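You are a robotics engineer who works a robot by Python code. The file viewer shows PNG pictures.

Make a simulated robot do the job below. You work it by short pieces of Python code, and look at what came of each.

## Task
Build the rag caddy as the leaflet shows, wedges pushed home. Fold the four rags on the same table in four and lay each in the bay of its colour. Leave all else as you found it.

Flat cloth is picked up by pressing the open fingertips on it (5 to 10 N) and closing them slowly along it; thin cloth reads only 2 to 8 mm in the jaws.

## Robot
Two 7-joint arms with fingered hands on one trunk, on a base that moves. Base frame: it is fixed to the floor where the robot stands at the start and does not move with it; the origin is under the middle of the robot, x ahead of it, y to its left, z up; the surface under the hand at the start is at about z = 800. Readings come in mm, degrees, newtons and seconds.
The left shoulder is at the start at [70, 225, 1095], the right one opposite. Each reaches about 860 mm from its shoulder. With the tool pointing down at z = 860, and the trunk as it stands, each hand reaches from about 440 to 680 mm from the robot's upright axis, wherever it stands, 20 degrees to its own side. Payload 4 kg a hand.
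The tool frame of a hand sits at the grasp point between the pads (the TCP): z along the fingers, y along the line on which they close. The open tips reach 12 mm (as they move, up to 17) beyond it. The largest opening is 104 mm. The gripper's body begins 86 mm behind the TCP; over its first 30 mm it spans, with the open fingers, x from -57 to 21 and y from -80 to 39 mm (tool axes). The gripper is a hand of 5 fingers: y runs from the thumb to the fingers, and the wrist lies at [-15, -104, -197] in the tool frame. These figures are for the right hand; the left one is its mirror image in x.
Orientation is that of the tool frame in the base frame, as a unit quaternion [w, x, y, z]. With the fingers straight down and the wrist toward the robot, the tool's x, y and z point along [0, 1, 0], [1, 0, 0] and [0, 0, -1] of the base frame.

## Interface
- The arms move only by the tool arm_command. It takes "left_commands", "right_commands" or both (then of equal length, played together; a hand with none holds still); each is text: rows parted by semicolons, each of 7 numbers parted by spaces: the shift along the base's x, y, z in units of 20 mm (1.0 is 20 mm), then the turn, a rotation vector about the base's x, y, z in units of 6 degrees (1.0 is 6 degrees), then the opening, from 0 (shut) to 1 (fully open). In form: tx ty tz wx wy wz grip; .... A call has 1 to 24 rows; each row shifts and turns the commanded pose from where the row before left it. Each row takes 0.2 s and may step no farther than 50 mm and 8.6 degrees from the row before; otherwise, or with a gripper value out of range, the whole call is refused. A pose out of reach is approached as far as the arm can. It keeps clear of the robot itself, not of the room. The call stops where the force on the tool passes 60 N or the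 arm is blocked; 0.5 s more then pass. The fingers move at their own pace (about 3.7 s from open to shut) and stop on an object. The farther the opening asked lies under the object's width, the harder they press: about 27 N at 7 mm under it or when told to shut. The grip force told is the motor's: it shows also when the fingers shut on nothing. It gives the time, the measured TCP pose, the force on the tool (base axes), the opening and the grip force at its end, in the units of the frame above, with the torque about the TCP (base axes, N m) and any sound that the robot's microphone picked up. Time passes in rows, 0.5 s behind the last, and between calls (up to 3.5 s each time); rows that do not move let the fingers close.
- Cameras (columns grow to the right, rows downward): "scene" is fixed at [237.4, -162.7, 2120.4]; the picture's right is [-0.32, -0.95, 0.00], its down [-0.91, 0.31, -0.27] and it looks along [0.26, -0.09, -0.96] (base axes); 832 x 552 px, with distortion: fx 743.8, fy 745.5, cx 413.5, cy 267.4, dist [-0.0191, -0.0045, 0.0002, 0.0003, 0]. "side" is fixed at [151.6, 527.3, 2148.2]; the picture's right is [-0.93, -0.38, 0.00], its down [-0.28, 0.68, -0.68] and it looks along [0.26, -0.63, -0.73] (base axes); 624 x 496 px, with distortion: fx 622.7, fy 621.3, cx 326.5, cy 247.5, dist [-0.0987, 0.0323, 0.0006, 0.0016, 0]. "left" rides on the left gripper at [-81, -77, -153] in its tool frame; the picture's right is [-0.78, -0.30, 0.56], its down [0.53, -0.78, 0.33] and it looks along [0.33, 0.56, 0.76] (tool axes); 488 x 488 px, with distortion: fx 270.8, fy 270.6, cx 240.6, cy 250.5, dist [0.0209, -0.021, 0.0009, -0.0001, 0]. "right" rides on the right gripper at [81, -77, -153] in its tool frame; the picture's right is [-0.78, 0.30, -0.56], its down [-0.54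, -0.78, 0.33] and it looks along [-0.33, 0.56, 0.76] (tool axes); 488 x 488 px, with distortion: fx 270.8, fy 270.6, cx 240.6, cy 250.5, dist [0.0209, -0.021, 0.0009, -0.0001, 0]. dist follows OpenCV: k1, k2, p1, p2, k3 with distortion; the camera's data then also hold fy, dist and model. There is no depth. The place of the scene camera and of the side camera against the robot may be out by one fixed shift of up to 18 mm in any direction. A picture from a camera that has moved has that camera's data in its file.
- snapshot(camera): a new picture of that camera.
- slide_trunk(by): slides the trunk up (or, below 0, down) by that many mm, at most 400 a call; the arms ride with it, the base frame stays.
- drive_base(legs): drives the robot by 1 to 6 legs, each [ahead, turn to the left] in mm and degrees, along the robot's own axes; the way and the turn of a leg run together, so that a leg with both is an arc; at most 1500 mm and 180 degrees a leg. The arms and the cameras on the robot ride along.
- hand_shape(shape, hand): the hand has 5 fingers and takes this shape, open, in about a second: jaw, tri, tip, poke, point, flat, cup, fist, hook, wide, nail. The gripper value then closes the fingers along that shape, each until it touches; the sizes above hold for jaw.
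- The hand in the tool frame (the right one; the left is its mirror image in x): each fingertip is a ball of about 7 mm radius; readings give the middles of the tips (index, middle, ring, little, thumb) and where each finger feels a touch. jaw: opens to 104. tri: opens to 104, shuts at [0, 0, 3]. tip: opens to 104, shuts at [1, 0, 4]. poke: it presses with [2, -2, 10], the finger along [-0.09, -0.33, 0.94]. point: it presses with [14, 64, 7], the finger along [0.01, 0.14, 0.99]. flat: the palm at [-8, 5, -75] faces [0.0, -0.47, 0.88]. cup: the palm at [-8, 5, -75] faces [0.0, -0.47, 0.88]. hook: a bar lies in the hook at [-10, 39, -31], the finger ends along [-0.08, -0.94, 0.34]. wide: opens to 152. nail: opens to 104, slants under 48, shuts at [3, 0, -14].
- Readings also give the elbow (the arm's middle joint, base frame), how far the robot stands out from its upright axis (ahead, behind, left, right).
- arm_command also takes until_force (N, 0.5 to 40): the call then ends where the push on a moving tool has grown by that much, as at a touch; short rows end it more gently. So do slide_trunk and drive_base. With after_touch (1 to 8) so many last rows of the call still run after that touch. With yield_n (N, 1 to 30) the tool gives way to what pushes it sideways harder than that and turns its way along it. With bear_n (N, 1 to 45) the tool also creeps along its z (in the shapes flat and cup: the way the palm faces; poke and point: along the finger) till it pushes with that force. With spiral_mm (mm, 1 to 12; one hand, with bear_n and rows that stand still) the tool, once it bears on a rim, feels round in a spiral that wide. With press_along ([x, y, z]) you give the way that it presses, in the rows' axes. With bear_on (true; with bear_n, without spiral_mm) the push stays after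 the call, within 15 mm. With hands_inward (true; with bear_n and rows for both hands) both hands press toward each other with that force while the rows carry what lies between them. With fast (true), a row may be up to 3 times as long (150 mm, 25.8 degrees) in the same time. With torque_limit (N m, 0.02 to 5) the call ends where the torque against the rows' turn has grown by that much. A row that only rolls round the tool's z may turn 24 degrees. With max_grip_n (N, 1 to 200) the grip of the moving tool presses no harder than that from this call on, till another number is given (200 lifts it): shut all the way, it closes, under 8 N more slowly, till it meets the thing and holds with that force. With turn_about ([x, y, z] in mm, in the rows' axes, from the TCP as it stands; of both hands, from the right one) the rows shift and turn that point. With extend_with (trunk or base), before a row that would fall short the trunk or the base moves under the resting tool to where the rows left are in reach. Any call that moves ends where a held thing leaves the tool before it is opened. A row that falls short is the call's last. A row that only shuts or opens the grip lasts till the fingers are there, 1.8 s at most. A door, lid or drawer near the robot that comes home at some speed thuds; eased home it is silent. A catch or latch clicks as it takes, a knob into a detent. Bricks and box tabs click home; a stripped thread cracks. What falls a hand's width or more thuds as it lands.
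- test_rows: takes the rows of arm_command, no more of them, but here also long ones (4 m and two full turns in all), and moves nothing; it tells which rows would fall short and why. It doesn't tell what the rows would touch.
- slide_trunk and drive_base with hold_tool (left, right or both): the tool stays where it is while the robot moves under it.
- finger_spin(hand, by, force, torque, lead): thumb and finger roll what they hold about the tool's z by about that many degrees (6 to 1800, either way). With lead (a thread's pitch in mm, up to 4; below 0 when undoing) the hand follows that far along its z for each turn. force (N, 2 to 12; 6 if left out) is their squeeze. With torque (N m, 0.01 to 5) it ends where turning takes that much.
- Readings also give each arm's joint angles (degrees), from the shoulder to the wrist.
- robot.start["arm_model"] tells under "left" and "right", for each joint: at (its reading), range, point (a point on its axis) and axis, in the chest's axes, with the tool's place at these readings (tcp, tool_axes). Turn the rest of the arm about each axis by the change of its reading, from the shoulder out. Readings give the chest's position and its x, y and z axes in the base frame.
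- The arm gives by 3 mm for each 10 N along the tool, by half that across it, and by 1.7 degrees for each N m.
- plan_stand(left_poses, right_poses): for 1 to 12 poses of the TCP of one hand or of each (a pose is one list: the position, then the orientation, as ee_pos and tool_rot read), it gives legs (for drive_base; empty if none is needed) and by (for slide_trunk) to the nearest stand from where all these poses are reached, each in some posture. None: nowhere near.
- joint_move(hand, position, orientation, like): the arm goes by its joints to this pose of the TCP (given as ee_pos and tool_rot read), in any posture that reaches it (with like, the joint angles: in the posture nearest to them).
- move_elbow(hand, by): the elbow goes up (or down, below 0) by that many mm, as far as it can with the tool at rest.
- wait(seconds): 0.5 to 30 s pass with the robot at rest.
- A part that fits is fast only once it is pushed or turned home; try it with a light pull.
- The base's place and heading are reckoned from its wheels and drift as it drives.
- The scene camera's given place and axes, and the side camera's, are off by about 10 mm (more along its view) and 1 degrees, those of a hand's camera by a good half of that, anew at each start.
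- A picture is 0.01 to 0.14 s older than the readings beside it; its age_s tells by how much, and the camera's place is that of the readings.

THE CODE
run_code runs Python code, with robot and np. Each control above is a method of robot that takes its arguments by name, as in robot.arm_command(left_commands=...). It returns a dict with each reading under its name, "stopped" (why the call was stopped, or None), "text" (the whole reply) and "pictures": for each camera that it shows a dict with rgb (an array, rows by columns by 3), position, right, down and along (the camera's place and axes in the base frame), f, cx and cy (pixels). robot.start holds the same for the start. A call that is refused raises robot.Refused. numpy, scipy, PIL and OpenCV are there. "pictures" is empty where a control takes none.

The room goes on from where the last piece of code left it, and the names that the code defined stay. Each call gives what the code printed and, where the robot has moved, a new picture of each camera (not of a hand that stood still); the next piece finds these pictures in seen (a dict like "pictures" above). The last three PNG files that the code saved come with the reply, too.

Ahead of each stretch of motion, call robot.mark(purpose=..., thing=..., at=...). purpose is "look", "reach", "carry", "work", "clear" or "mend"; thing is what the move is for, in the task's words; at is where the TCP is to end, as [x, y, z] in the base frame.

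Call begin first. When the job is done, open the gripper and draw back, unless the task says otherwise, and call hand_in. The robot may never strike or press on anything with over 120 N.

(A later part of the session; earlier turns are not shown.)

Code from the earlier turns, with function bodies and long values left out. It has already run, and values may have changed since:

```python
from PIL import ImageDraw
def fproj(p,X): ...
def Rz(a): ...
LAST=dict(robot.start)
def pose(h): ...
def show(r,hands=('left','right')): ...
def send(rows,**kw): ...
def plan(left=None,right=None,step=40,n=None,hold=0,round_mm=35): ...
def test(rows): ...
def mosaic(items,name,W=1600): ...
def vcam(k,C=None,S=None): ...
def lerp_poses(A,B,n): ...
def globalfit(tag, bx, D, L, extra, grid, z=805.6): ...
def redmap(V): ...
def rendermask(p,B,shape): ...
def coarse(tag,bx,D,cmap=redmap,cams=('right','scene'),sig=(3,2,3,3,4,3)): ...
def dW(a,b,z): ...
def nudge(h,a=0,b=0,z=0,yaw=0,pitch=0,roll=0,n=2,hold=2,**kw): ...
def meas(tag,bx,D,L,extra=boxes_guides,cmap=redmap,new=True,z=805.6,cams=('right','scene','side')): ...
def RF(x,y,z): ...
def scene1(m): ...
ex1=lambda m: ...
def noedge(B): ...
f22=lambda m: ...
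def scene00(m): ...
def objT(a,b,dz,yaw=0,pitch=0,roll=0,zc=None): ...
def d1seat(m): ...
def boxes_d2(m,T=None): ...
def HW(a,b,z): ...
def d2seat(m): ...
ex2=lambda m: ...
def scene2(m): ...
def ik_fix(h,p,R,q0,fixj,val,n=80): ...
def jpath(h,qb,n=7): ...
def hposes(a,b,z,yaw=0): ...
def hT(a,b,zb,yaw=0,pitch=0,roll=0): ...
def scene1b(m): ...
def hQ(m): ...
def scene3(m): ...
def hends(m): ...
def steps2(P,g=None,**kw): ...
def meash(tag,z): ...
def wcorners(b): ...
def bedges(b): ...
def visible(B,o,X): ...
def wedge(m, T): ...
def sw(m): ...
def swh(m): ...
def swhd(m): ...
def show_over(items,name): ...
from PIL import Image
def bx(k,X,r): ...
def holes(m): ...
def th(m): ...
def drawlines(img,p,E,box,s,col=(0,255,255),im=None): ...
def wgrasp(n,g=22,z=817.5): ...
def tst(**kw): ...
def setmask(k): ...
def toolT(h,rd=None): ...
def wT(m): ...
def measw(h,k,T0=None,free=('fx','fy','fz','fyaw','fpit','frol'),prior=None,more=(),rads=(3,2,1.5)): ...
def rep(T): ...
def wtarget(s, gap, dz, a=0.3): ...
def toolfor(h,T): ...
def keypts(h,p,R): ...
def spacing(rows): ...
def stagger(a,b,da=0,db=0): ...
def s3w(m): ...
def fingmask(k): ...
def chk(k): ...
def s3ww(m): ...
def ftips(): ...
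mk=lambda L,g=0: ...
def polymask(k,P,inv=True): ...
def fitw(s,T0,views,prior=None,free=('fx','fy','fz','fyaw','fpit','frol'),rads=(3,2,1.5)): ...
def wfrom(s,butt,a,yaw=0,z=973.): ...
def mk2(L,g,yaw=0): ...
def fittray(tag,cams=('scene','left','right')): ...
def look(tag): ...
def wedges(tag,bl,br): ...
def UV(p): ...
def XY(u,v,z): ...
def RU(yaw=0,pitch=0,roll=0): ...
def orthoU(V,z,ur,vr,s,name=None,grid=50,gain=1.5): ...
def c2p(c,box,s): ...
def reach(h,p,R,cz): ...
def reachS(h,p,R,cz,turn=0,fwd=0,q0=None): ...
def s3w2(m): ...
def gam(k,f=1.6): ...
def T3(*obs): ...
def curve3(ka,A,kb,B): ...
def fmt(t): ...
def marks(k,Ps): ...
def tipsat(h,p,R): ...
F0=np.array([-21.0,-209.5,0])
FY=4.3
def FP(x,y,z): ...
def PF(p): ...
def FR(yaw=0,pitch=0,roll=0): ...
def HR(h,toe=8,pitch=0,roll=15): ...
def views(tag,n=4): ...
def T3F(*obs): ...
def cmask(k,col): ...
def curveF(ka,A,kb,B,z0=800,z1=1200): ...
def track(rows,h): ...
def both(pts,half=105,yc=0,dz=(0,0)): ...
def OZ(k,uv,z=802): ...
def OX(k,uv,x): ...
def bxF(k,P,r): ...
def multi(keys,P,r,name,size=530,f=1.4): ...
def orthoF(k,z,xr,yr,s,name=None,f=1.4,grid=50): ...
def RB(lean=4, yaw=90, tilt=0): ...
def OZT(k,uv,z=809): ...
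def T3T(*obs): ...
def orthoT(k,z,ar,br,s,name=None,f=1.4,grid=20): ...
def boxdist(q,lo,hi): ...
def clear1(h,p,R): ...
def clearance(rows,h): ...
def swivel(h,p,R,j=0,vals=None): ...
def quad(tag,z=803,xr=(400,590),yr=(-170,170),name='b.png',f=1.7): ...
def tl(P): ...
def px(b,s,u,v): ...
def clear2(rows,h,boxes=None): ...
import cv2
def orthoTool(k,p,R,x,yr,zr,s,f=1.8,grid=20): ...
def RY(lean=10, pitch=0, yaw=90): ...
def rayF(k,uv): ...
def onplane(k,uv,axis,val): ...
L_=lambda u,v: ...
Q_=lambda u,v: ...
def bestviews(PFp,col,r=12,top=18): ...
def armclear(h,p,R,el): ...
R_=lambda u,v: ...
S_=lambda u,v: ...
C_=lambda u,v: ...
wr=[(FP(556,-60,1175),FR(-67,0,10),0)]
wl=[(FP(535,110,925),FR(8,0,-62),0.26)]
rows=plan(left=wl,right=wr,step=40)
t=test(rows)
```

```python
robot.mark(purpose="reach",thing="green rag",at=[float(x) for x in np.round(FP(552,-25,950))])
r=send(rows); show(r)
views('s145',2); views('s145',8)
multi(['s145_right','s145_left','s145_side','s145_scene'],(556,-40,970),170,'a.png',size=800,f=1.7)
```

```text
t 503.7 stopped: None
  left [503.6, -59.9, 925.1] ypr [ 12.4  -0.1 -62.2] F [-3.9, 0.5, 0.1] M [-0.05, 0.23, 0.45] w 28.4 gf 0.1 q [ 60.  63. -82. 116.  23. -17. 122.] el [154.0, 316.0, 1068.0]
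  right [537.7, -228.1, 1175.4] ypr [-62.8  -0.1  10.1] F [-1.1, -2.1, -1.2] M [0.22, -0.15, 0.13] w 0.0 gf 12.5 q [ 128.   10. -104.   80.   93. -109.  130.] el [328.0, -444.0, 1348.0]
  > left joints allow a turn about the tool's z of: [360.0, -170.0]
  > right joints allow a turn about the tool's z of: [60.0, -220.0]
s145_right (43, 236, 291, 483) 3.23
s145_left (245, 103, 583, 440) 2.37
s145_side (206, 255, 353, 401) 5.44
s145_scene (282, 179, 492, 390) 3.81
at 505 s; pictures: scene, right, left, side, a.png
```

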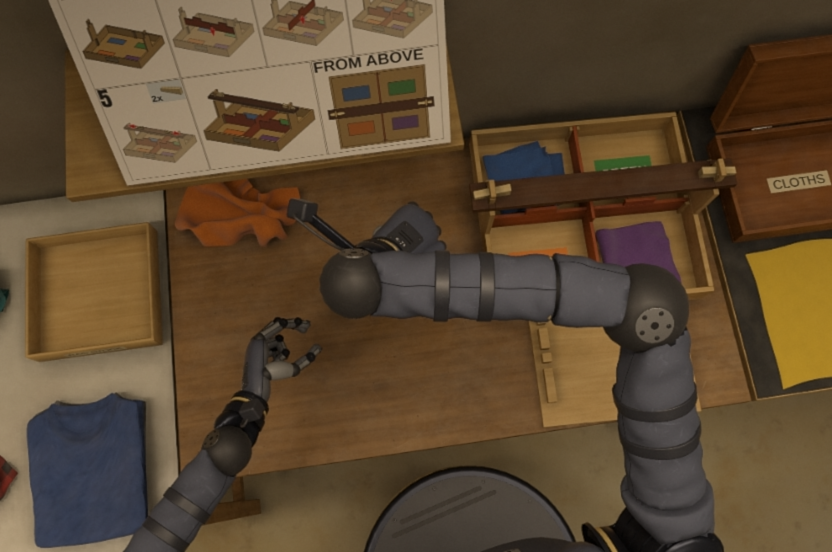

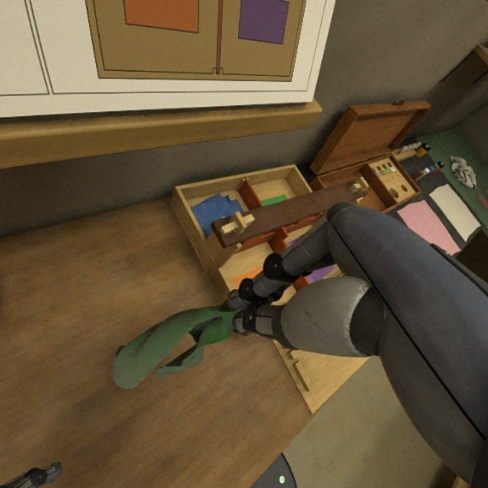

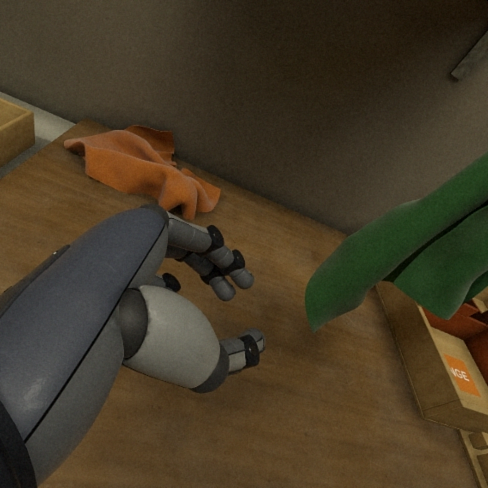

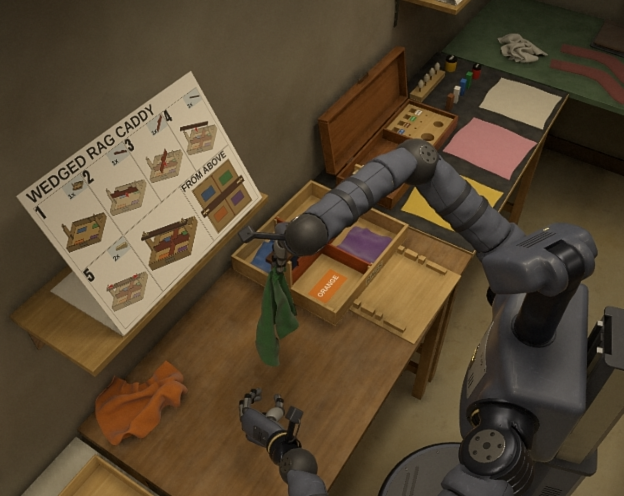

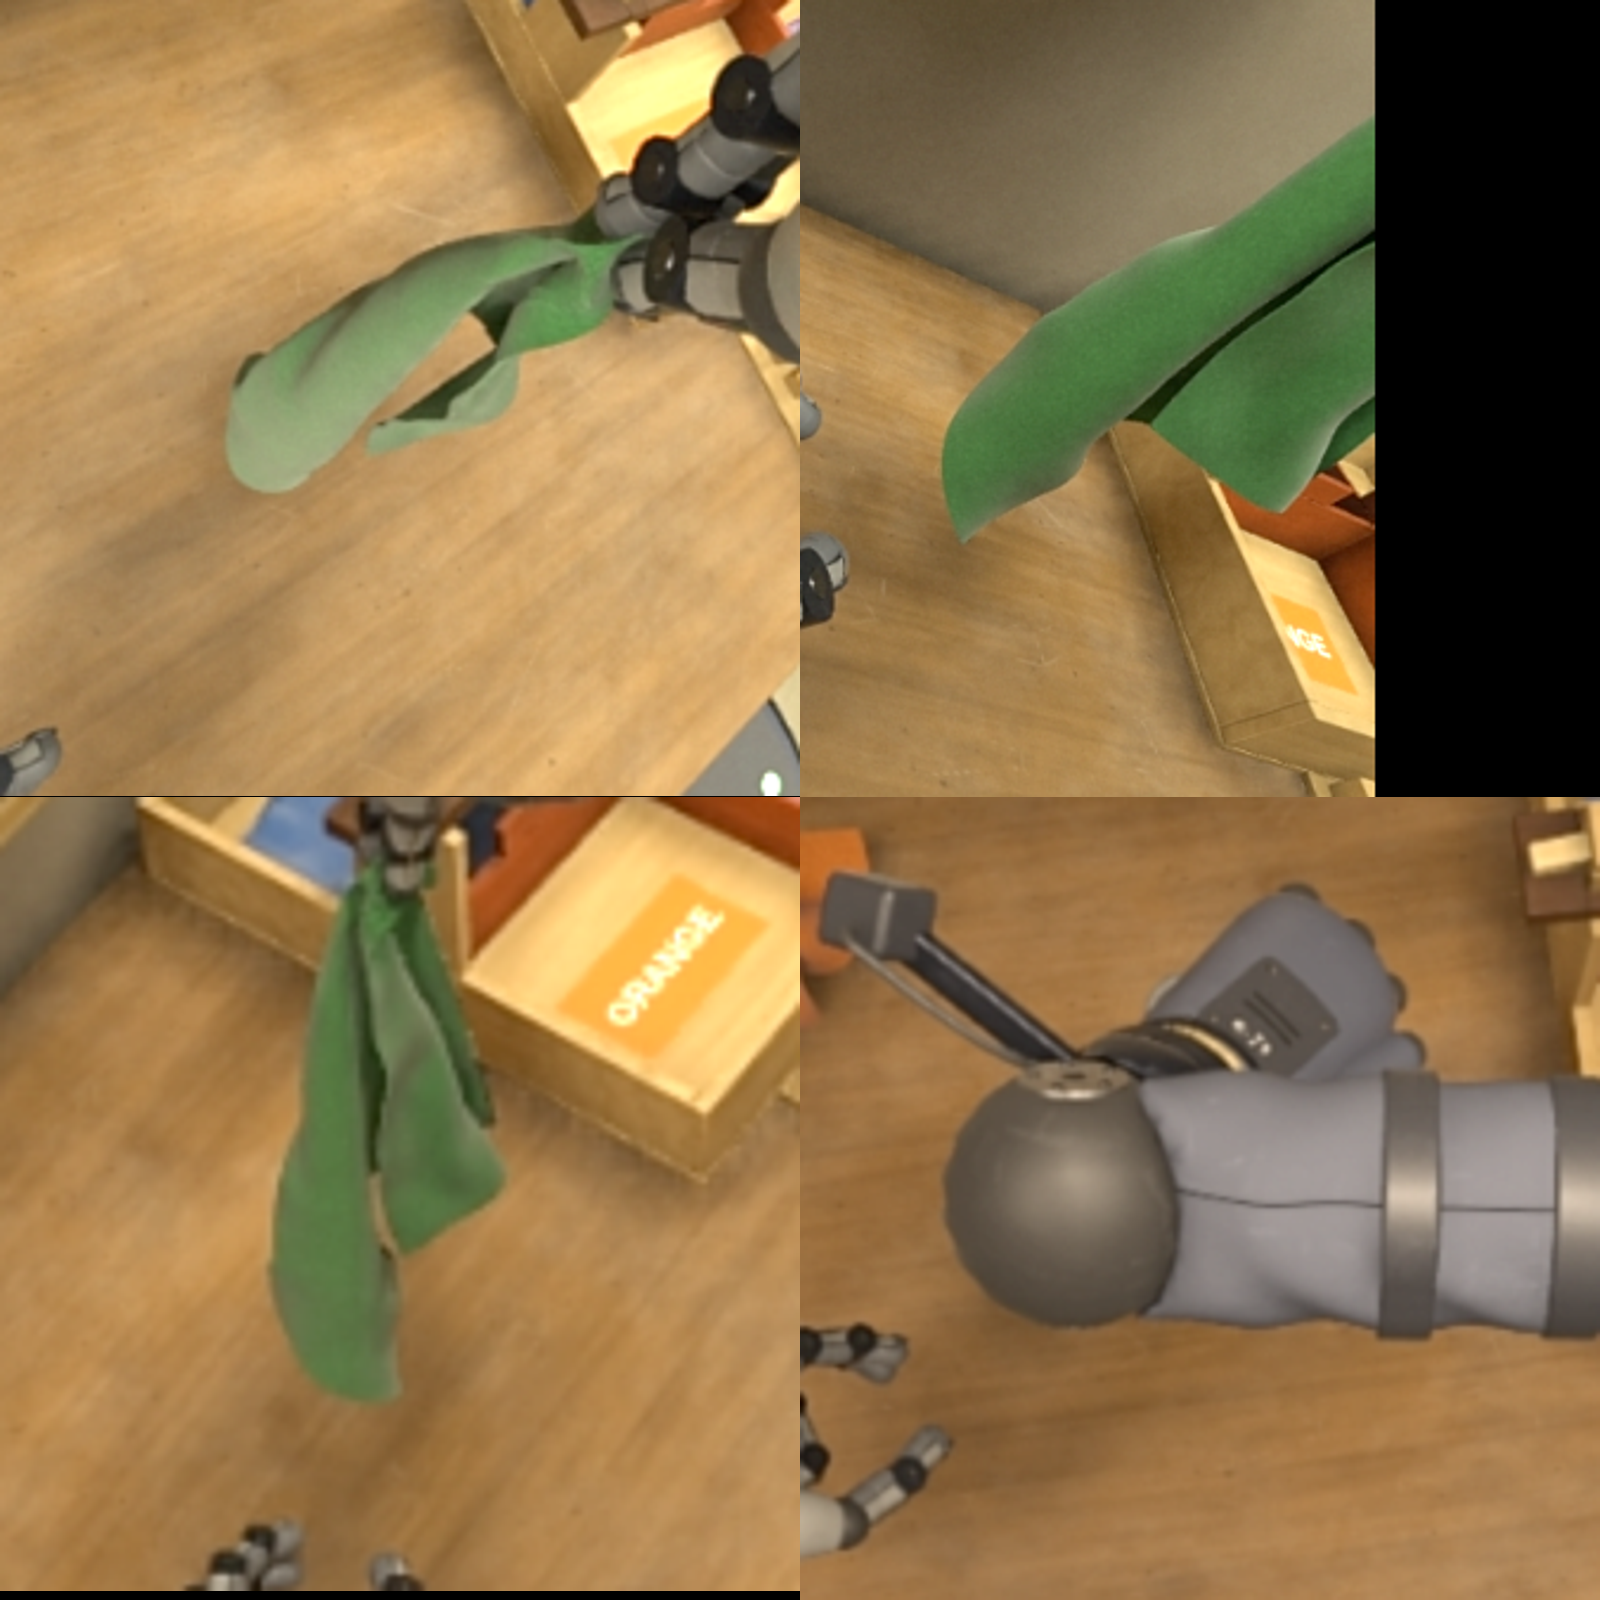

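```python
R_=lambda u,v:('s145_right',px((43,236),3.23,u,v)); L_=lambda u,v:('s145_left',px((245,103),2.37,u-800,v)); S_=lambda u,v:('s145_side',px((206,255),5.44,u,v-797))
print('bottom',T3F(L_(962,542),S_(398,1397)),T3F(L_(962,542),R_(310,475)))
print('bulge',T3F(L_(1078,475),S_(398,1290)))
print('flap a',T3F(L_(1283,512),S_(505,1180)),T3F(L_(1283,512),S_(403,1255)),T3F(L_(1283,512),R_(372,455)),T3F(L_(1283,512),R_(515,405)))
print('flap b',T3F(S_(403,1255),R_(372,455)),T3F(S_(505,1180),R_(515,405)))
print('flap c',T3F(L_(1150,425),S_(403,1255)),T3F(L_(1150,425),R_(372,455)))
mosaic([(gam('s145_left',2.0),(290,150,488,348),4),(gam('s145_right',1.8),(100,290,260,410),5)],'b.png')
```

```text
bottom (array([551.9,  -8.2, 865.2]), [0.7, 0.7]) (array([554.3, -11.2, 861.7]), [1.5, 1.5])
bulge (array([556.3, -28.3, 918.6]), [1.1, 1.1])
flap a (array([521.8, -70.7, 957.9]), [0.5, 0.5]) (array([523.5,  -6. , 985.5]), [19.4, 19.4]) (array([530.8, -26.6, 970.9]), [20.9, 20.9]) (array([521.7, -72.9, 957.1]), [0.3, 0.3])
flap b (array([550.1, -21.2, 958.1]), [0.6, 0.6]) (array([522.1, -72.4, 956.5]), [1.0, 1.0])
flap c (array([550.4, -19.8, 959.4]), [0.2, 0.2]) (array([550.4, -21. , 959.1]), [0.8, 0.8])
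at 505 s; pictures: b.png
```

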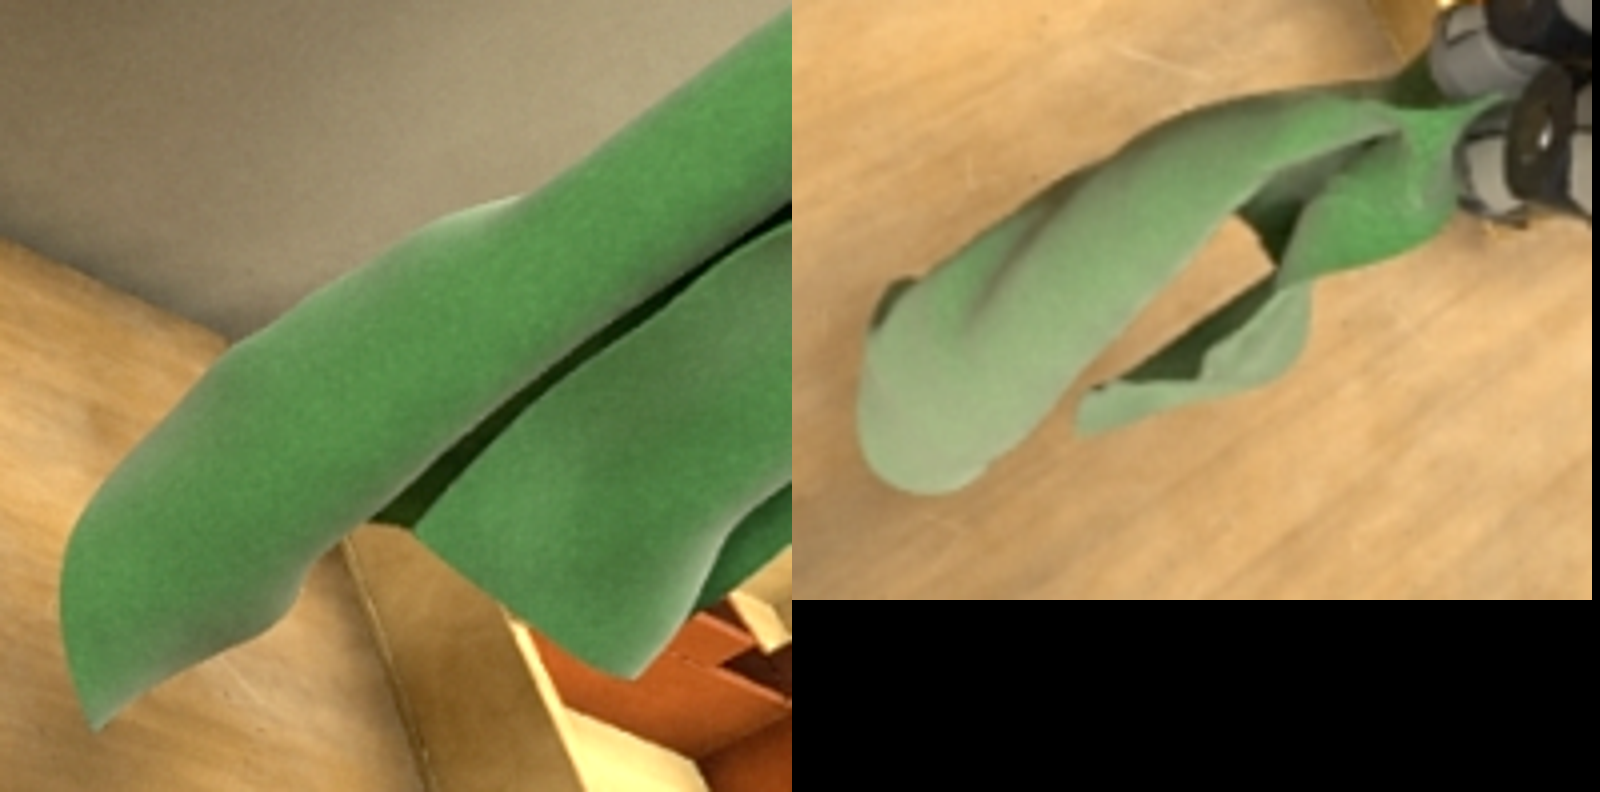

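```python
def gmask(k,col='g'):
    im=gam(k,1.0).astype(float)
    return ((im[...,1]>im[...,0]*1.02)&(im[...,1]>im[...,2]*1.15)) if col=='g' else (im[...,0]>im[...,1]*1.75)
def hull(keys,zs,xr,yr,s=4,col='g',tf=None):
    ims=[]
    for z in zs:
        xs=np.arange(xr[1],xr[0],-1/s); ys=np.arange(yr[1],yr[0],-1/s); Y,X=np.meshgrid(ys,xs)
        out=np.zeros(X.shape+(3,))
        for i,k in enumerate(keys):
            P=np.c_[X.ravel(),Y.ravel(),np.full(X.size,z)]
            if tf and k in tf: P=tf[k](P)
            uv=fproj(vcam(k),P@Rz(FY).T+F0).astype(np.float32)
            m=cv2.remap(gmask(k,col).astype(np.float32),uv[:,0].reshape(X.shape),uv[:,1].reshape(X.shape),cv2.INTER_LINEAR,borderValue=1)
            out[...,i%3]+=m
        cnt=np.array([len(keys[i::3]) for i in range(3)]); out=out/np.maximum(cnt,1)
        al=(out.min(2)>0.8)[...,None]
        I=Image.fromarray((np.where(al,1,out*0.55)*255).astype(np.uint8)); d=ImageDraw.Draw(I,'RGBA')
        for x in range(int(np.ceil(xr[0]/20))*20,xr[1],20): d.line([(0,(xr[1]-x)*s),(I.width,(xr[1]-x)*s)],fill=(0,255,255,90)); d.text((2,(xr[1]-x)*s+1),str(x),fill=(255,255,0))
        for y in range(int(np.ceil(yr[0]/20))*20,yr[1],20): d.line([((yr[1]-y)*s,0),((yr[1]-y)*s,I.height)],fill=(0,255,255,90)); d.text(((yr[1]-y)*s+2,2),str(y),fill=(255,255,0))
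        d.text((I.width-50,I.height-14),'z=%d'%z,fill=(255,80,80)); ims.append(np.array(I))
    n=(len(ims)+1)//2
    return np.vstack([np.hstack(ims[:n]),np.hstack(ims[n:])])
Image.fromarray(hull(['s145_left','s145_right','s145_side'],[875,900,930,965,980,1000],(500,630),(-100,30))).save('a.png')
```

```text
at 505 s; pictures: a.png
```

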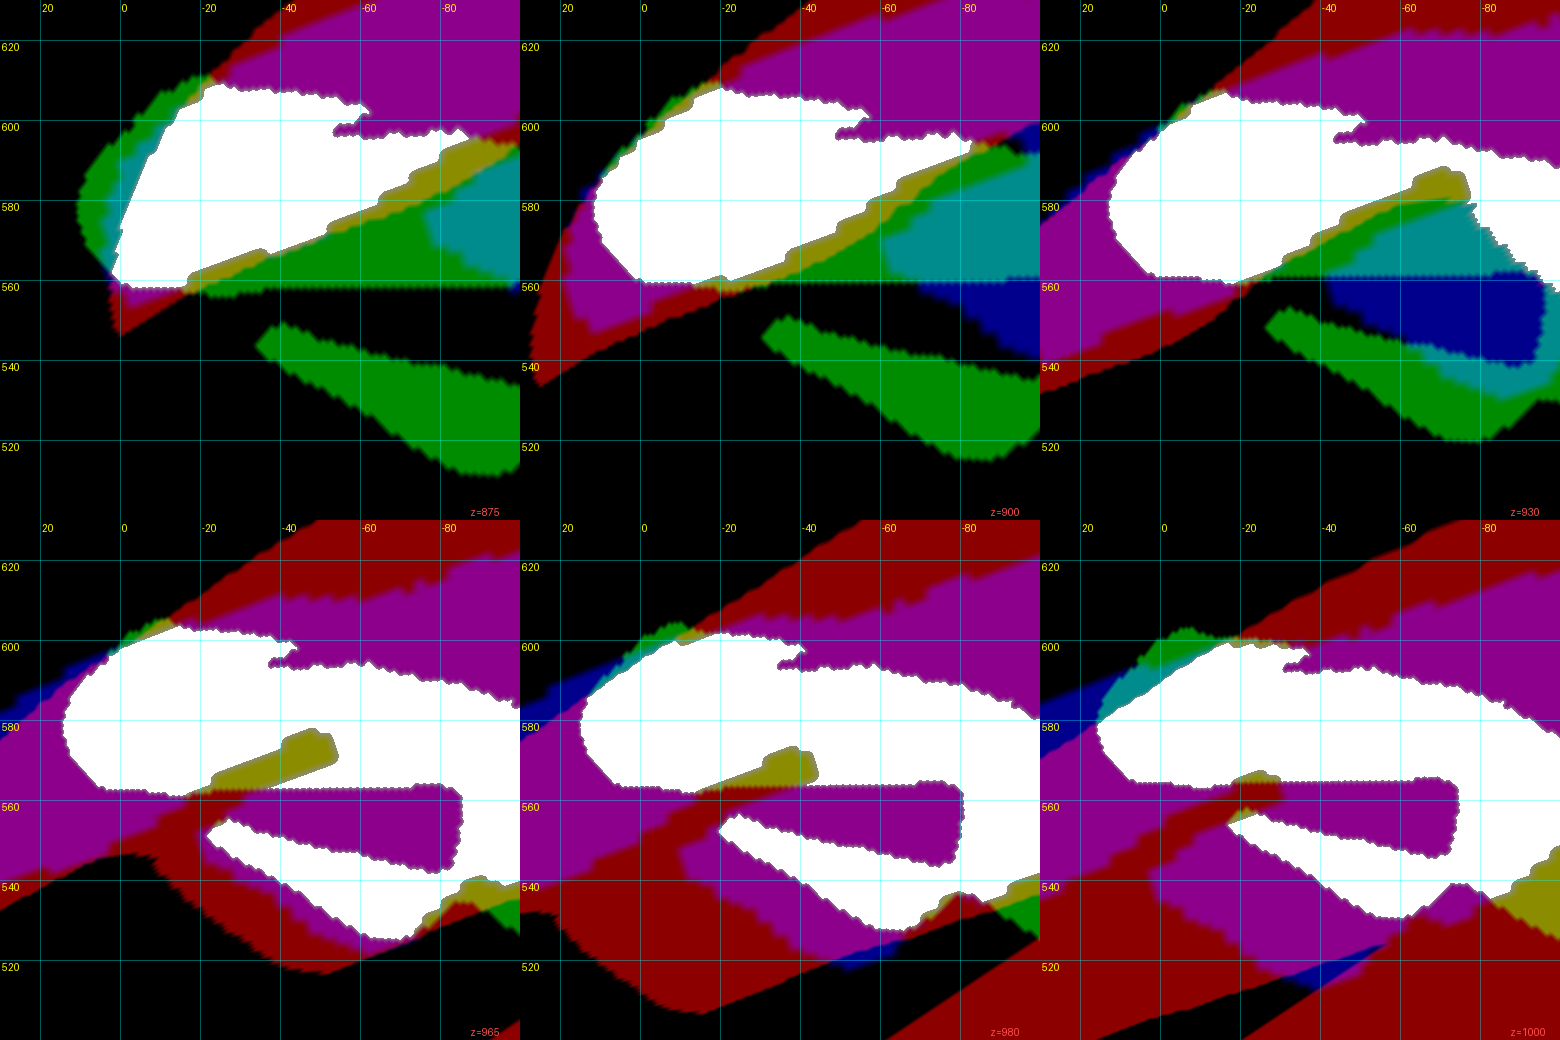

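```python
Rl=FR(22,0,-62)
wl=[(FP(528,35,970),Rl,0.26),(FP(540,5,973),Rl,0.26),(FP(548,-10,973),Rl,0.26)]
rows=plan(left=wl,step=22,round_mm=16); print(len(rows['left']),test(rows)[:40],spacing(rows))
r=send(rows); show(r,['left'])
views('s146',2); views('s146',8)
multi(['s146_right','s146_left','s146_side'],(556,-25,970),70,'a.png',size=530,f=1.9)
p,R=pose('left'); print(PF(p),[PF(p+R@np.array(t)) for t in np.array(LAST['left_fingertips'])[[0,1,4]]])
```

```text
8 every row is in reach
left fingertips at [287, 267, 247, 229, 211, 193, 179, 171]
t 506.9 stopped: None
  left [526.4, -179.1, 972.5] ypr [ 26.    0.4 -61.8] F [-3.7, 0.1, -0.1] M [-0.31, 0.05, 0.53] w 28.4 gf 0.0 q [ 58.  38. -73. 122.  10. -58. 135.] el [248.0, 227.0, 1012.0]
  > left joints allow a turn about the tool's z of: [350.0, -100.0]
s146_right (106, 318, 209, 420) 5.15
s146_left (158, 209, 351, 402) 2.75
s146_side (247, 303, 308, 363) 8.69
[548.1 -10.7 972.5] [array([570.4,  -9.9, 978.8]), array([566.3,  -2.6, 962.6]), array([529.5, -21.5, 970.8])]
at 508 s; pictures: scene, left, side, a.png
```

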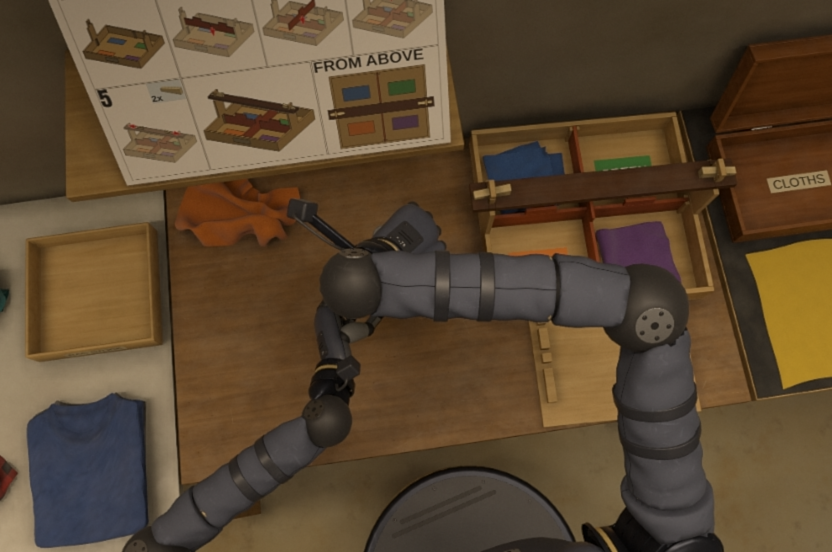

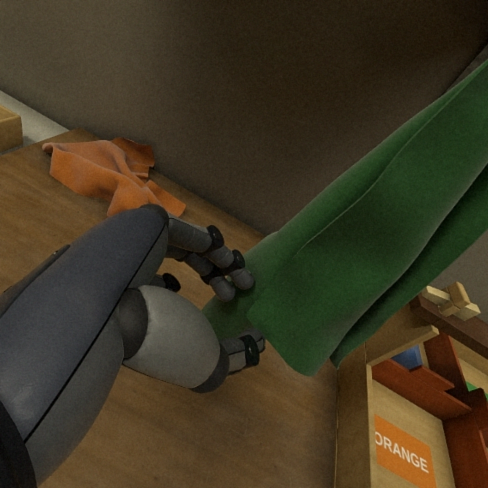

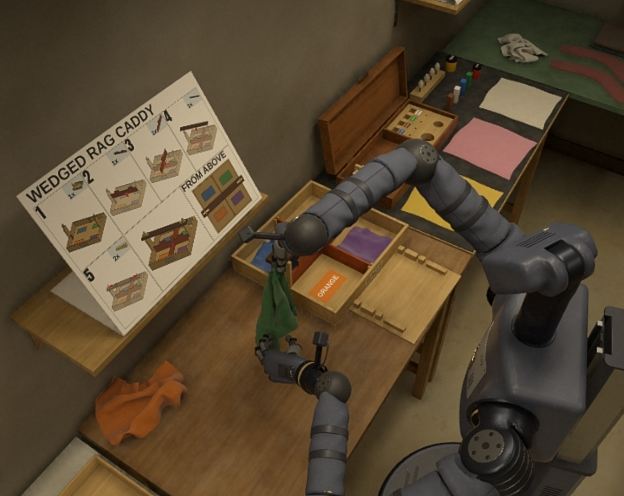

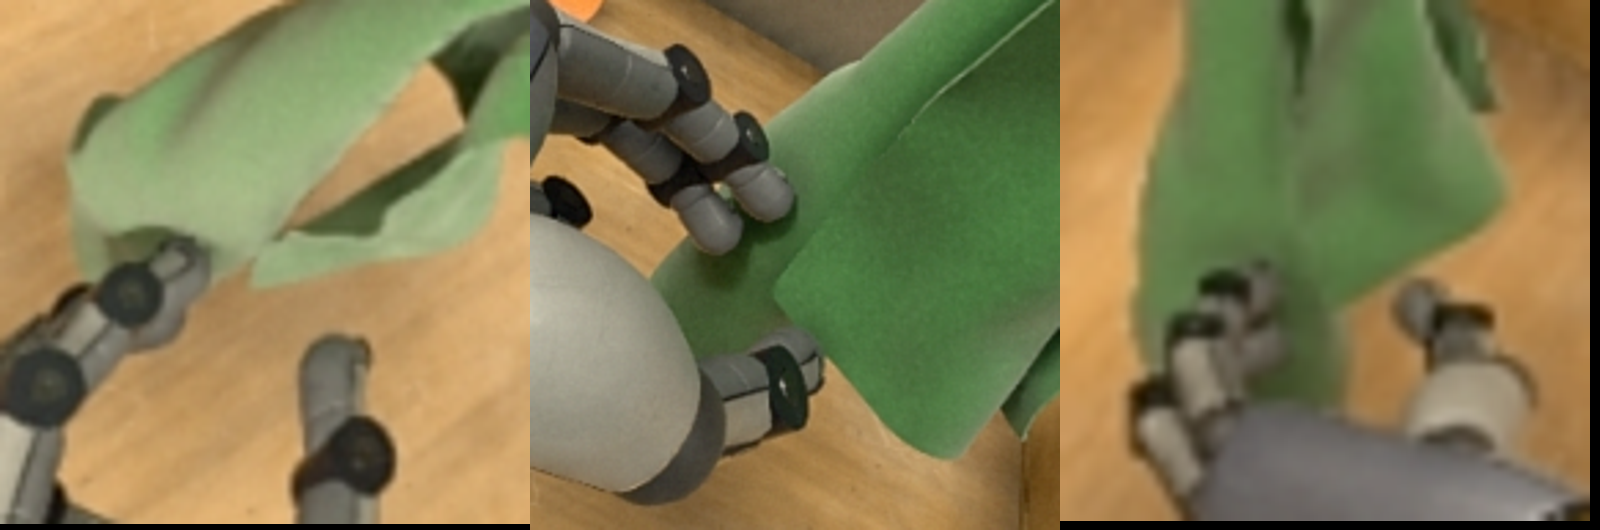

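```python
R_=lambda u,v:('s146_right',px((106,318),5.15,u,v)); L_=lambda u,v:('s146_left',px((158,209),2.75,u-530,v)); S_=lambda u,v:('s146_side',px((247,303),8.69,u-1060,v))
print('B',T3F(R_(253,287),L_(775,295),S_(1325,310)))
print('a',T3F(L_(952,457),S_(1505,200)))
print('edge',T3F(R_(280,232),L_(900,135)),T3F(R_(383,210),L_(925,108)))
mosaic([(gam('s146_right',1.9),(110,335,200,405),9),(gam('s146_left',2.1),(190,220,330,360),5.6)],'a.png')
```

```text
B (array([555.6, -22.4, 957. ]), [1.1, 2.2, 2.0])
a (array([520.6, -67. , 964.7]), [2.7, 2.7])
edge (array([ 562.8,  -24.3, 1018.4]), [0.8, 0.8]) (array([ 555.8,  -30.2, 1032.5]), [8.2, 8.2])
at 508 s; pictures: a.png
```

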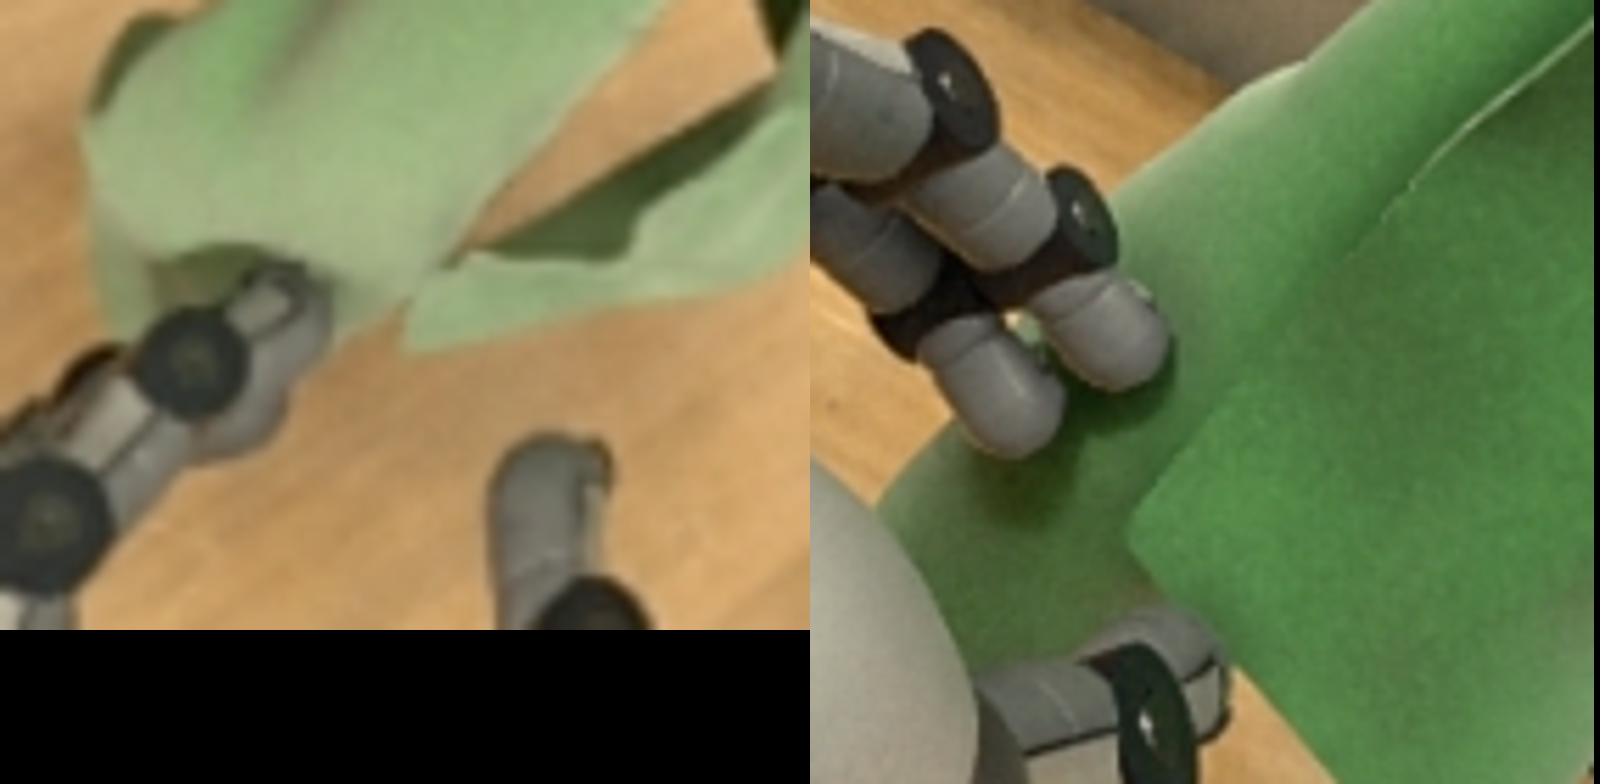

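```python
Rl=FR(12,0,-62)
wl=[(FP(553,-18,972),FR(18,0,-62),0.26),(FP(552,-34,972),Rl,0.26)]
rows=plan(left=wl,n=5,round_mm=8); r=send(rows); show(r,['left'])
views('s147',2); views('s147',8)
mosaic([(gam('s147_right',1.9),(110,325,210,405),8),(gam('s147_left',2.1),(190,220,330,360),5.6),(gam('s147_side',1.9),(250,305,305,360),10)],'a.png')
p,R=pose('left'); print(PF(p),[PF(p+R@np.array(t)) for t in np.array(LAST['left_fingertips'])[[0,1,4]]])
```

```text
t 509.6 stopped: None
  left [532.0, -201.5, 972.1] ypr [ 16.5  -0.2 -61.8] F [-2.7, -1.3, -0.5] M [-0.22, 0.23, 0.48] w 28.4 gf 0.1 q [ 61.  38. -75. 116.  18. -46. 128.] el [256.0, 226.0, 1023.0]
  > left joints allow a turn about the tool's z of: [360.0, -110.0]
[552.  -33.5 972.1] [array([574. , -36.3, 978.6]), array([571.4, -28.5, 962.4]), array([531.9, -41. , 970.1])]
at 511 s; pictures: scene, left, side, a.png
```

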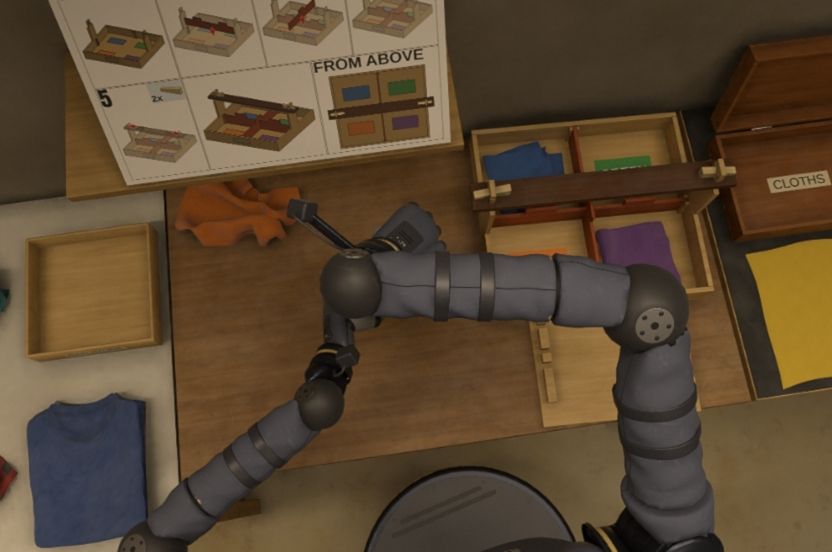

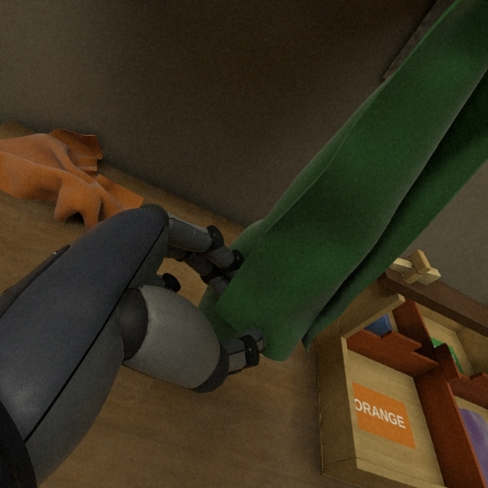

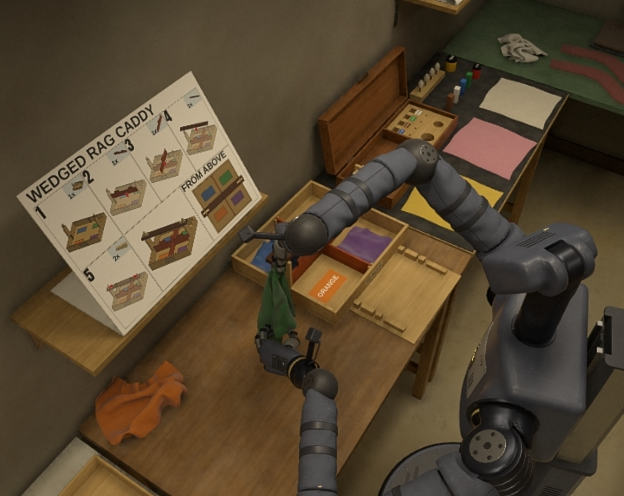

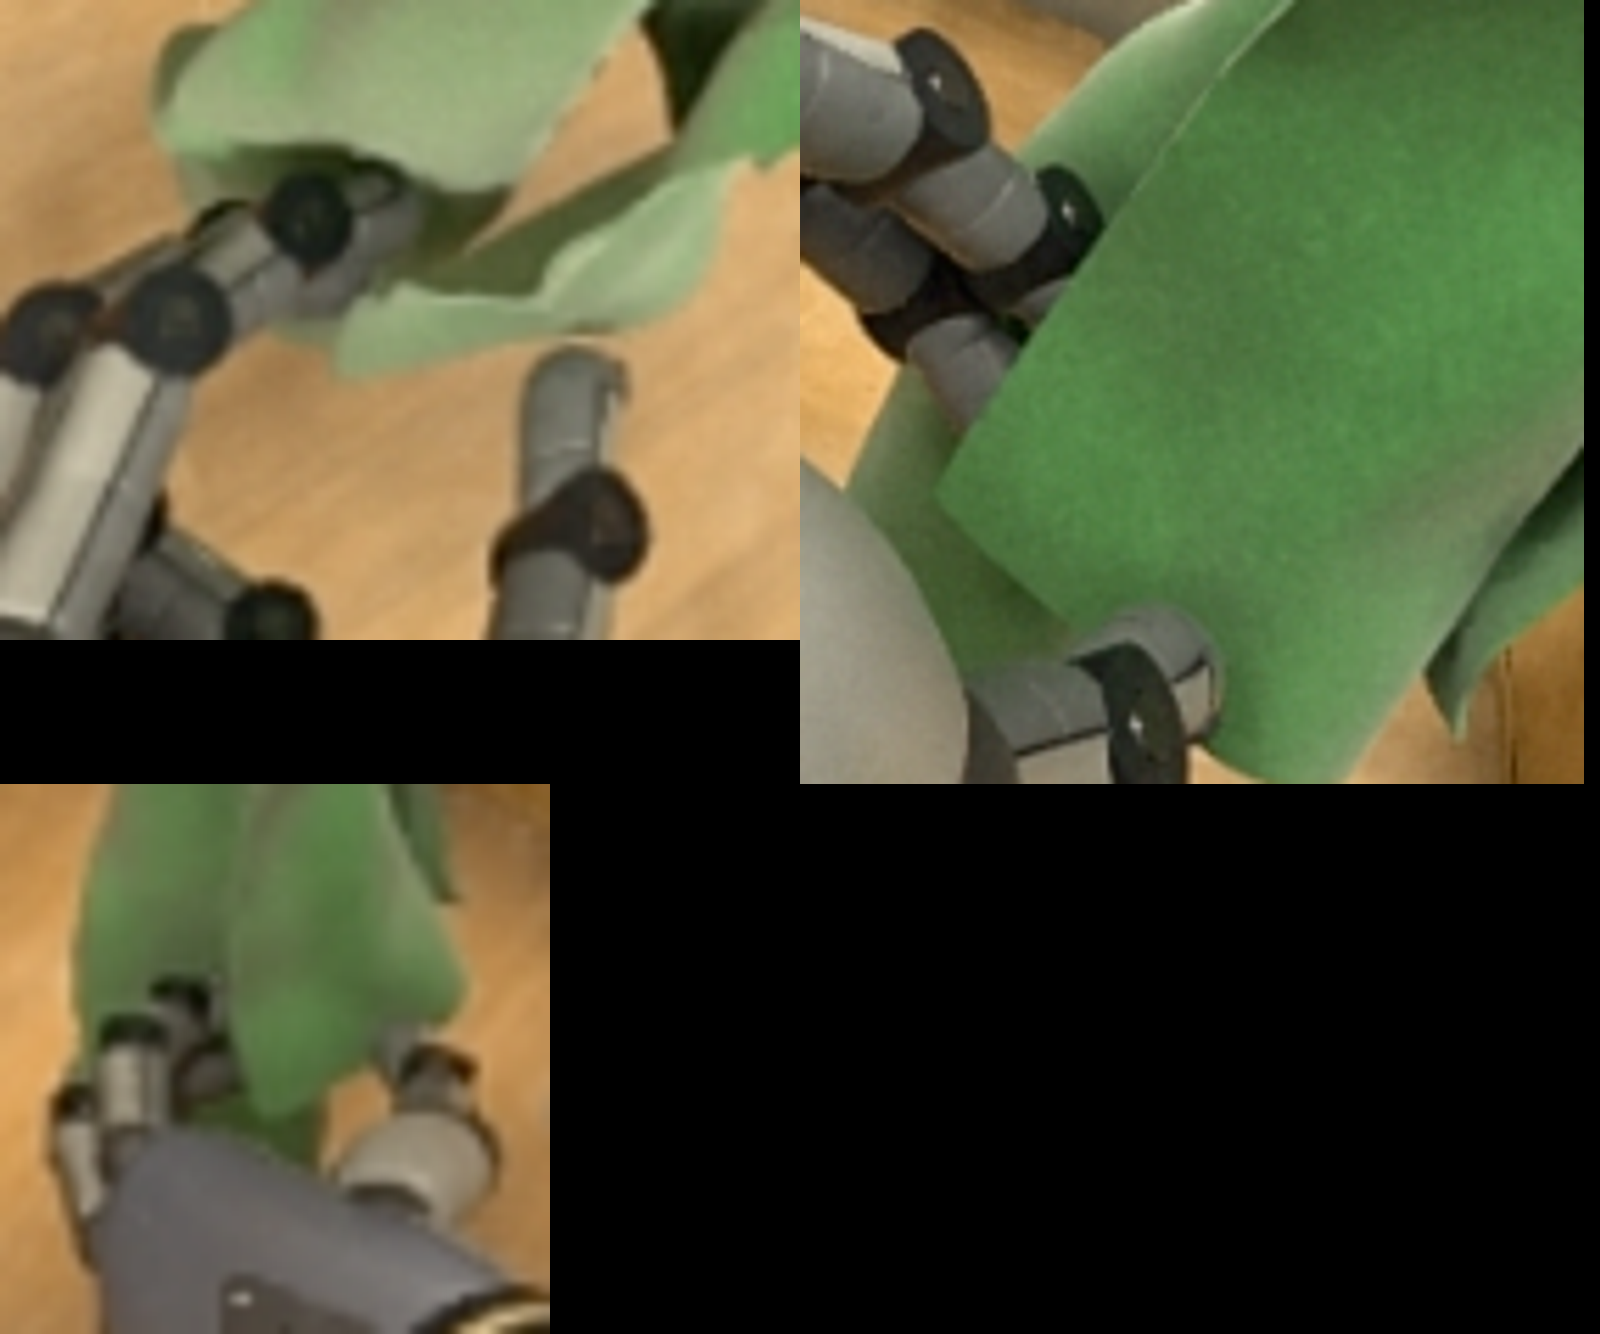

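```python
R_=lambda u,v:('s147_right',px((110,325),8,u,v)); L_=lambda u,v:('s147_left',px((190,220),5.6,u-800,v)); S_=lambda u,v:('s147_side',px((250,305),10,u,v-784))
B=T3F(R_(335,377),L_(937,492),S_(268,1115)); print(B)
print(T3F(L_(1310,784),S_(467,1000)), T3F(R_(385,285),L_(1170,135)))
```

```text
(array([558.8, -20.8, 959.1]), [1.0, 1.1, 0.3])
(array([525. , -65.7, 961. ]), [1.6, 1.6]) (array([ 566.5,  -23.9, 1019.6]), [0.7, 0.7])
at 511 s; pictures: none, as the robot has not moved
```

```python
robot.mark(purpose="reach",thing="green rag",at=[float(x) for x in np.round(pose('left')[0])])
d=(FP(553,-31.5,974)-pose('left')[0])/20
r=send({'left':[[d[0],d[1],d[2],0,0,0,0],[0]*7,[0]*7]}); show(r,['left']); print(r['left_fingertips'])
views('s148',6)
mosaic([(gam('s148_right',1.9),(110,325,210,405),8),(gam('s148_left',2.1),(190,220,330,360),5.6)],'a.png')
```

```text
t 511.7 stopped: None
  left [532.8, -199.2, 974.1] ypr [ 16.6  -0.3 -61.9] F [-2.8, 0.0, -2.0] M [-0.47, -0.14, 0.32] w 7.6 gf 0.1 q [ 61.  38. -75. 116.  18. -46. 128.] el [255.0, 227.0, 1025.0]
  > left_mean force: [-2.87, -0.01, -1.96]
  > right_mean force: [-0.99, -1.46, -2.08]
  > left joints allow a turn about the tool's z of: [360.0, -110.0]
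[[-9.2, 9.9, 4.5], [9.1, 7.8, 3.9], [24.9, -6.9, -55.6], [37.4, -8.4, -61.0], [-0.1, -13.1, 2.8]]
at 513 s; pictures: scene, left, side, a.png
```

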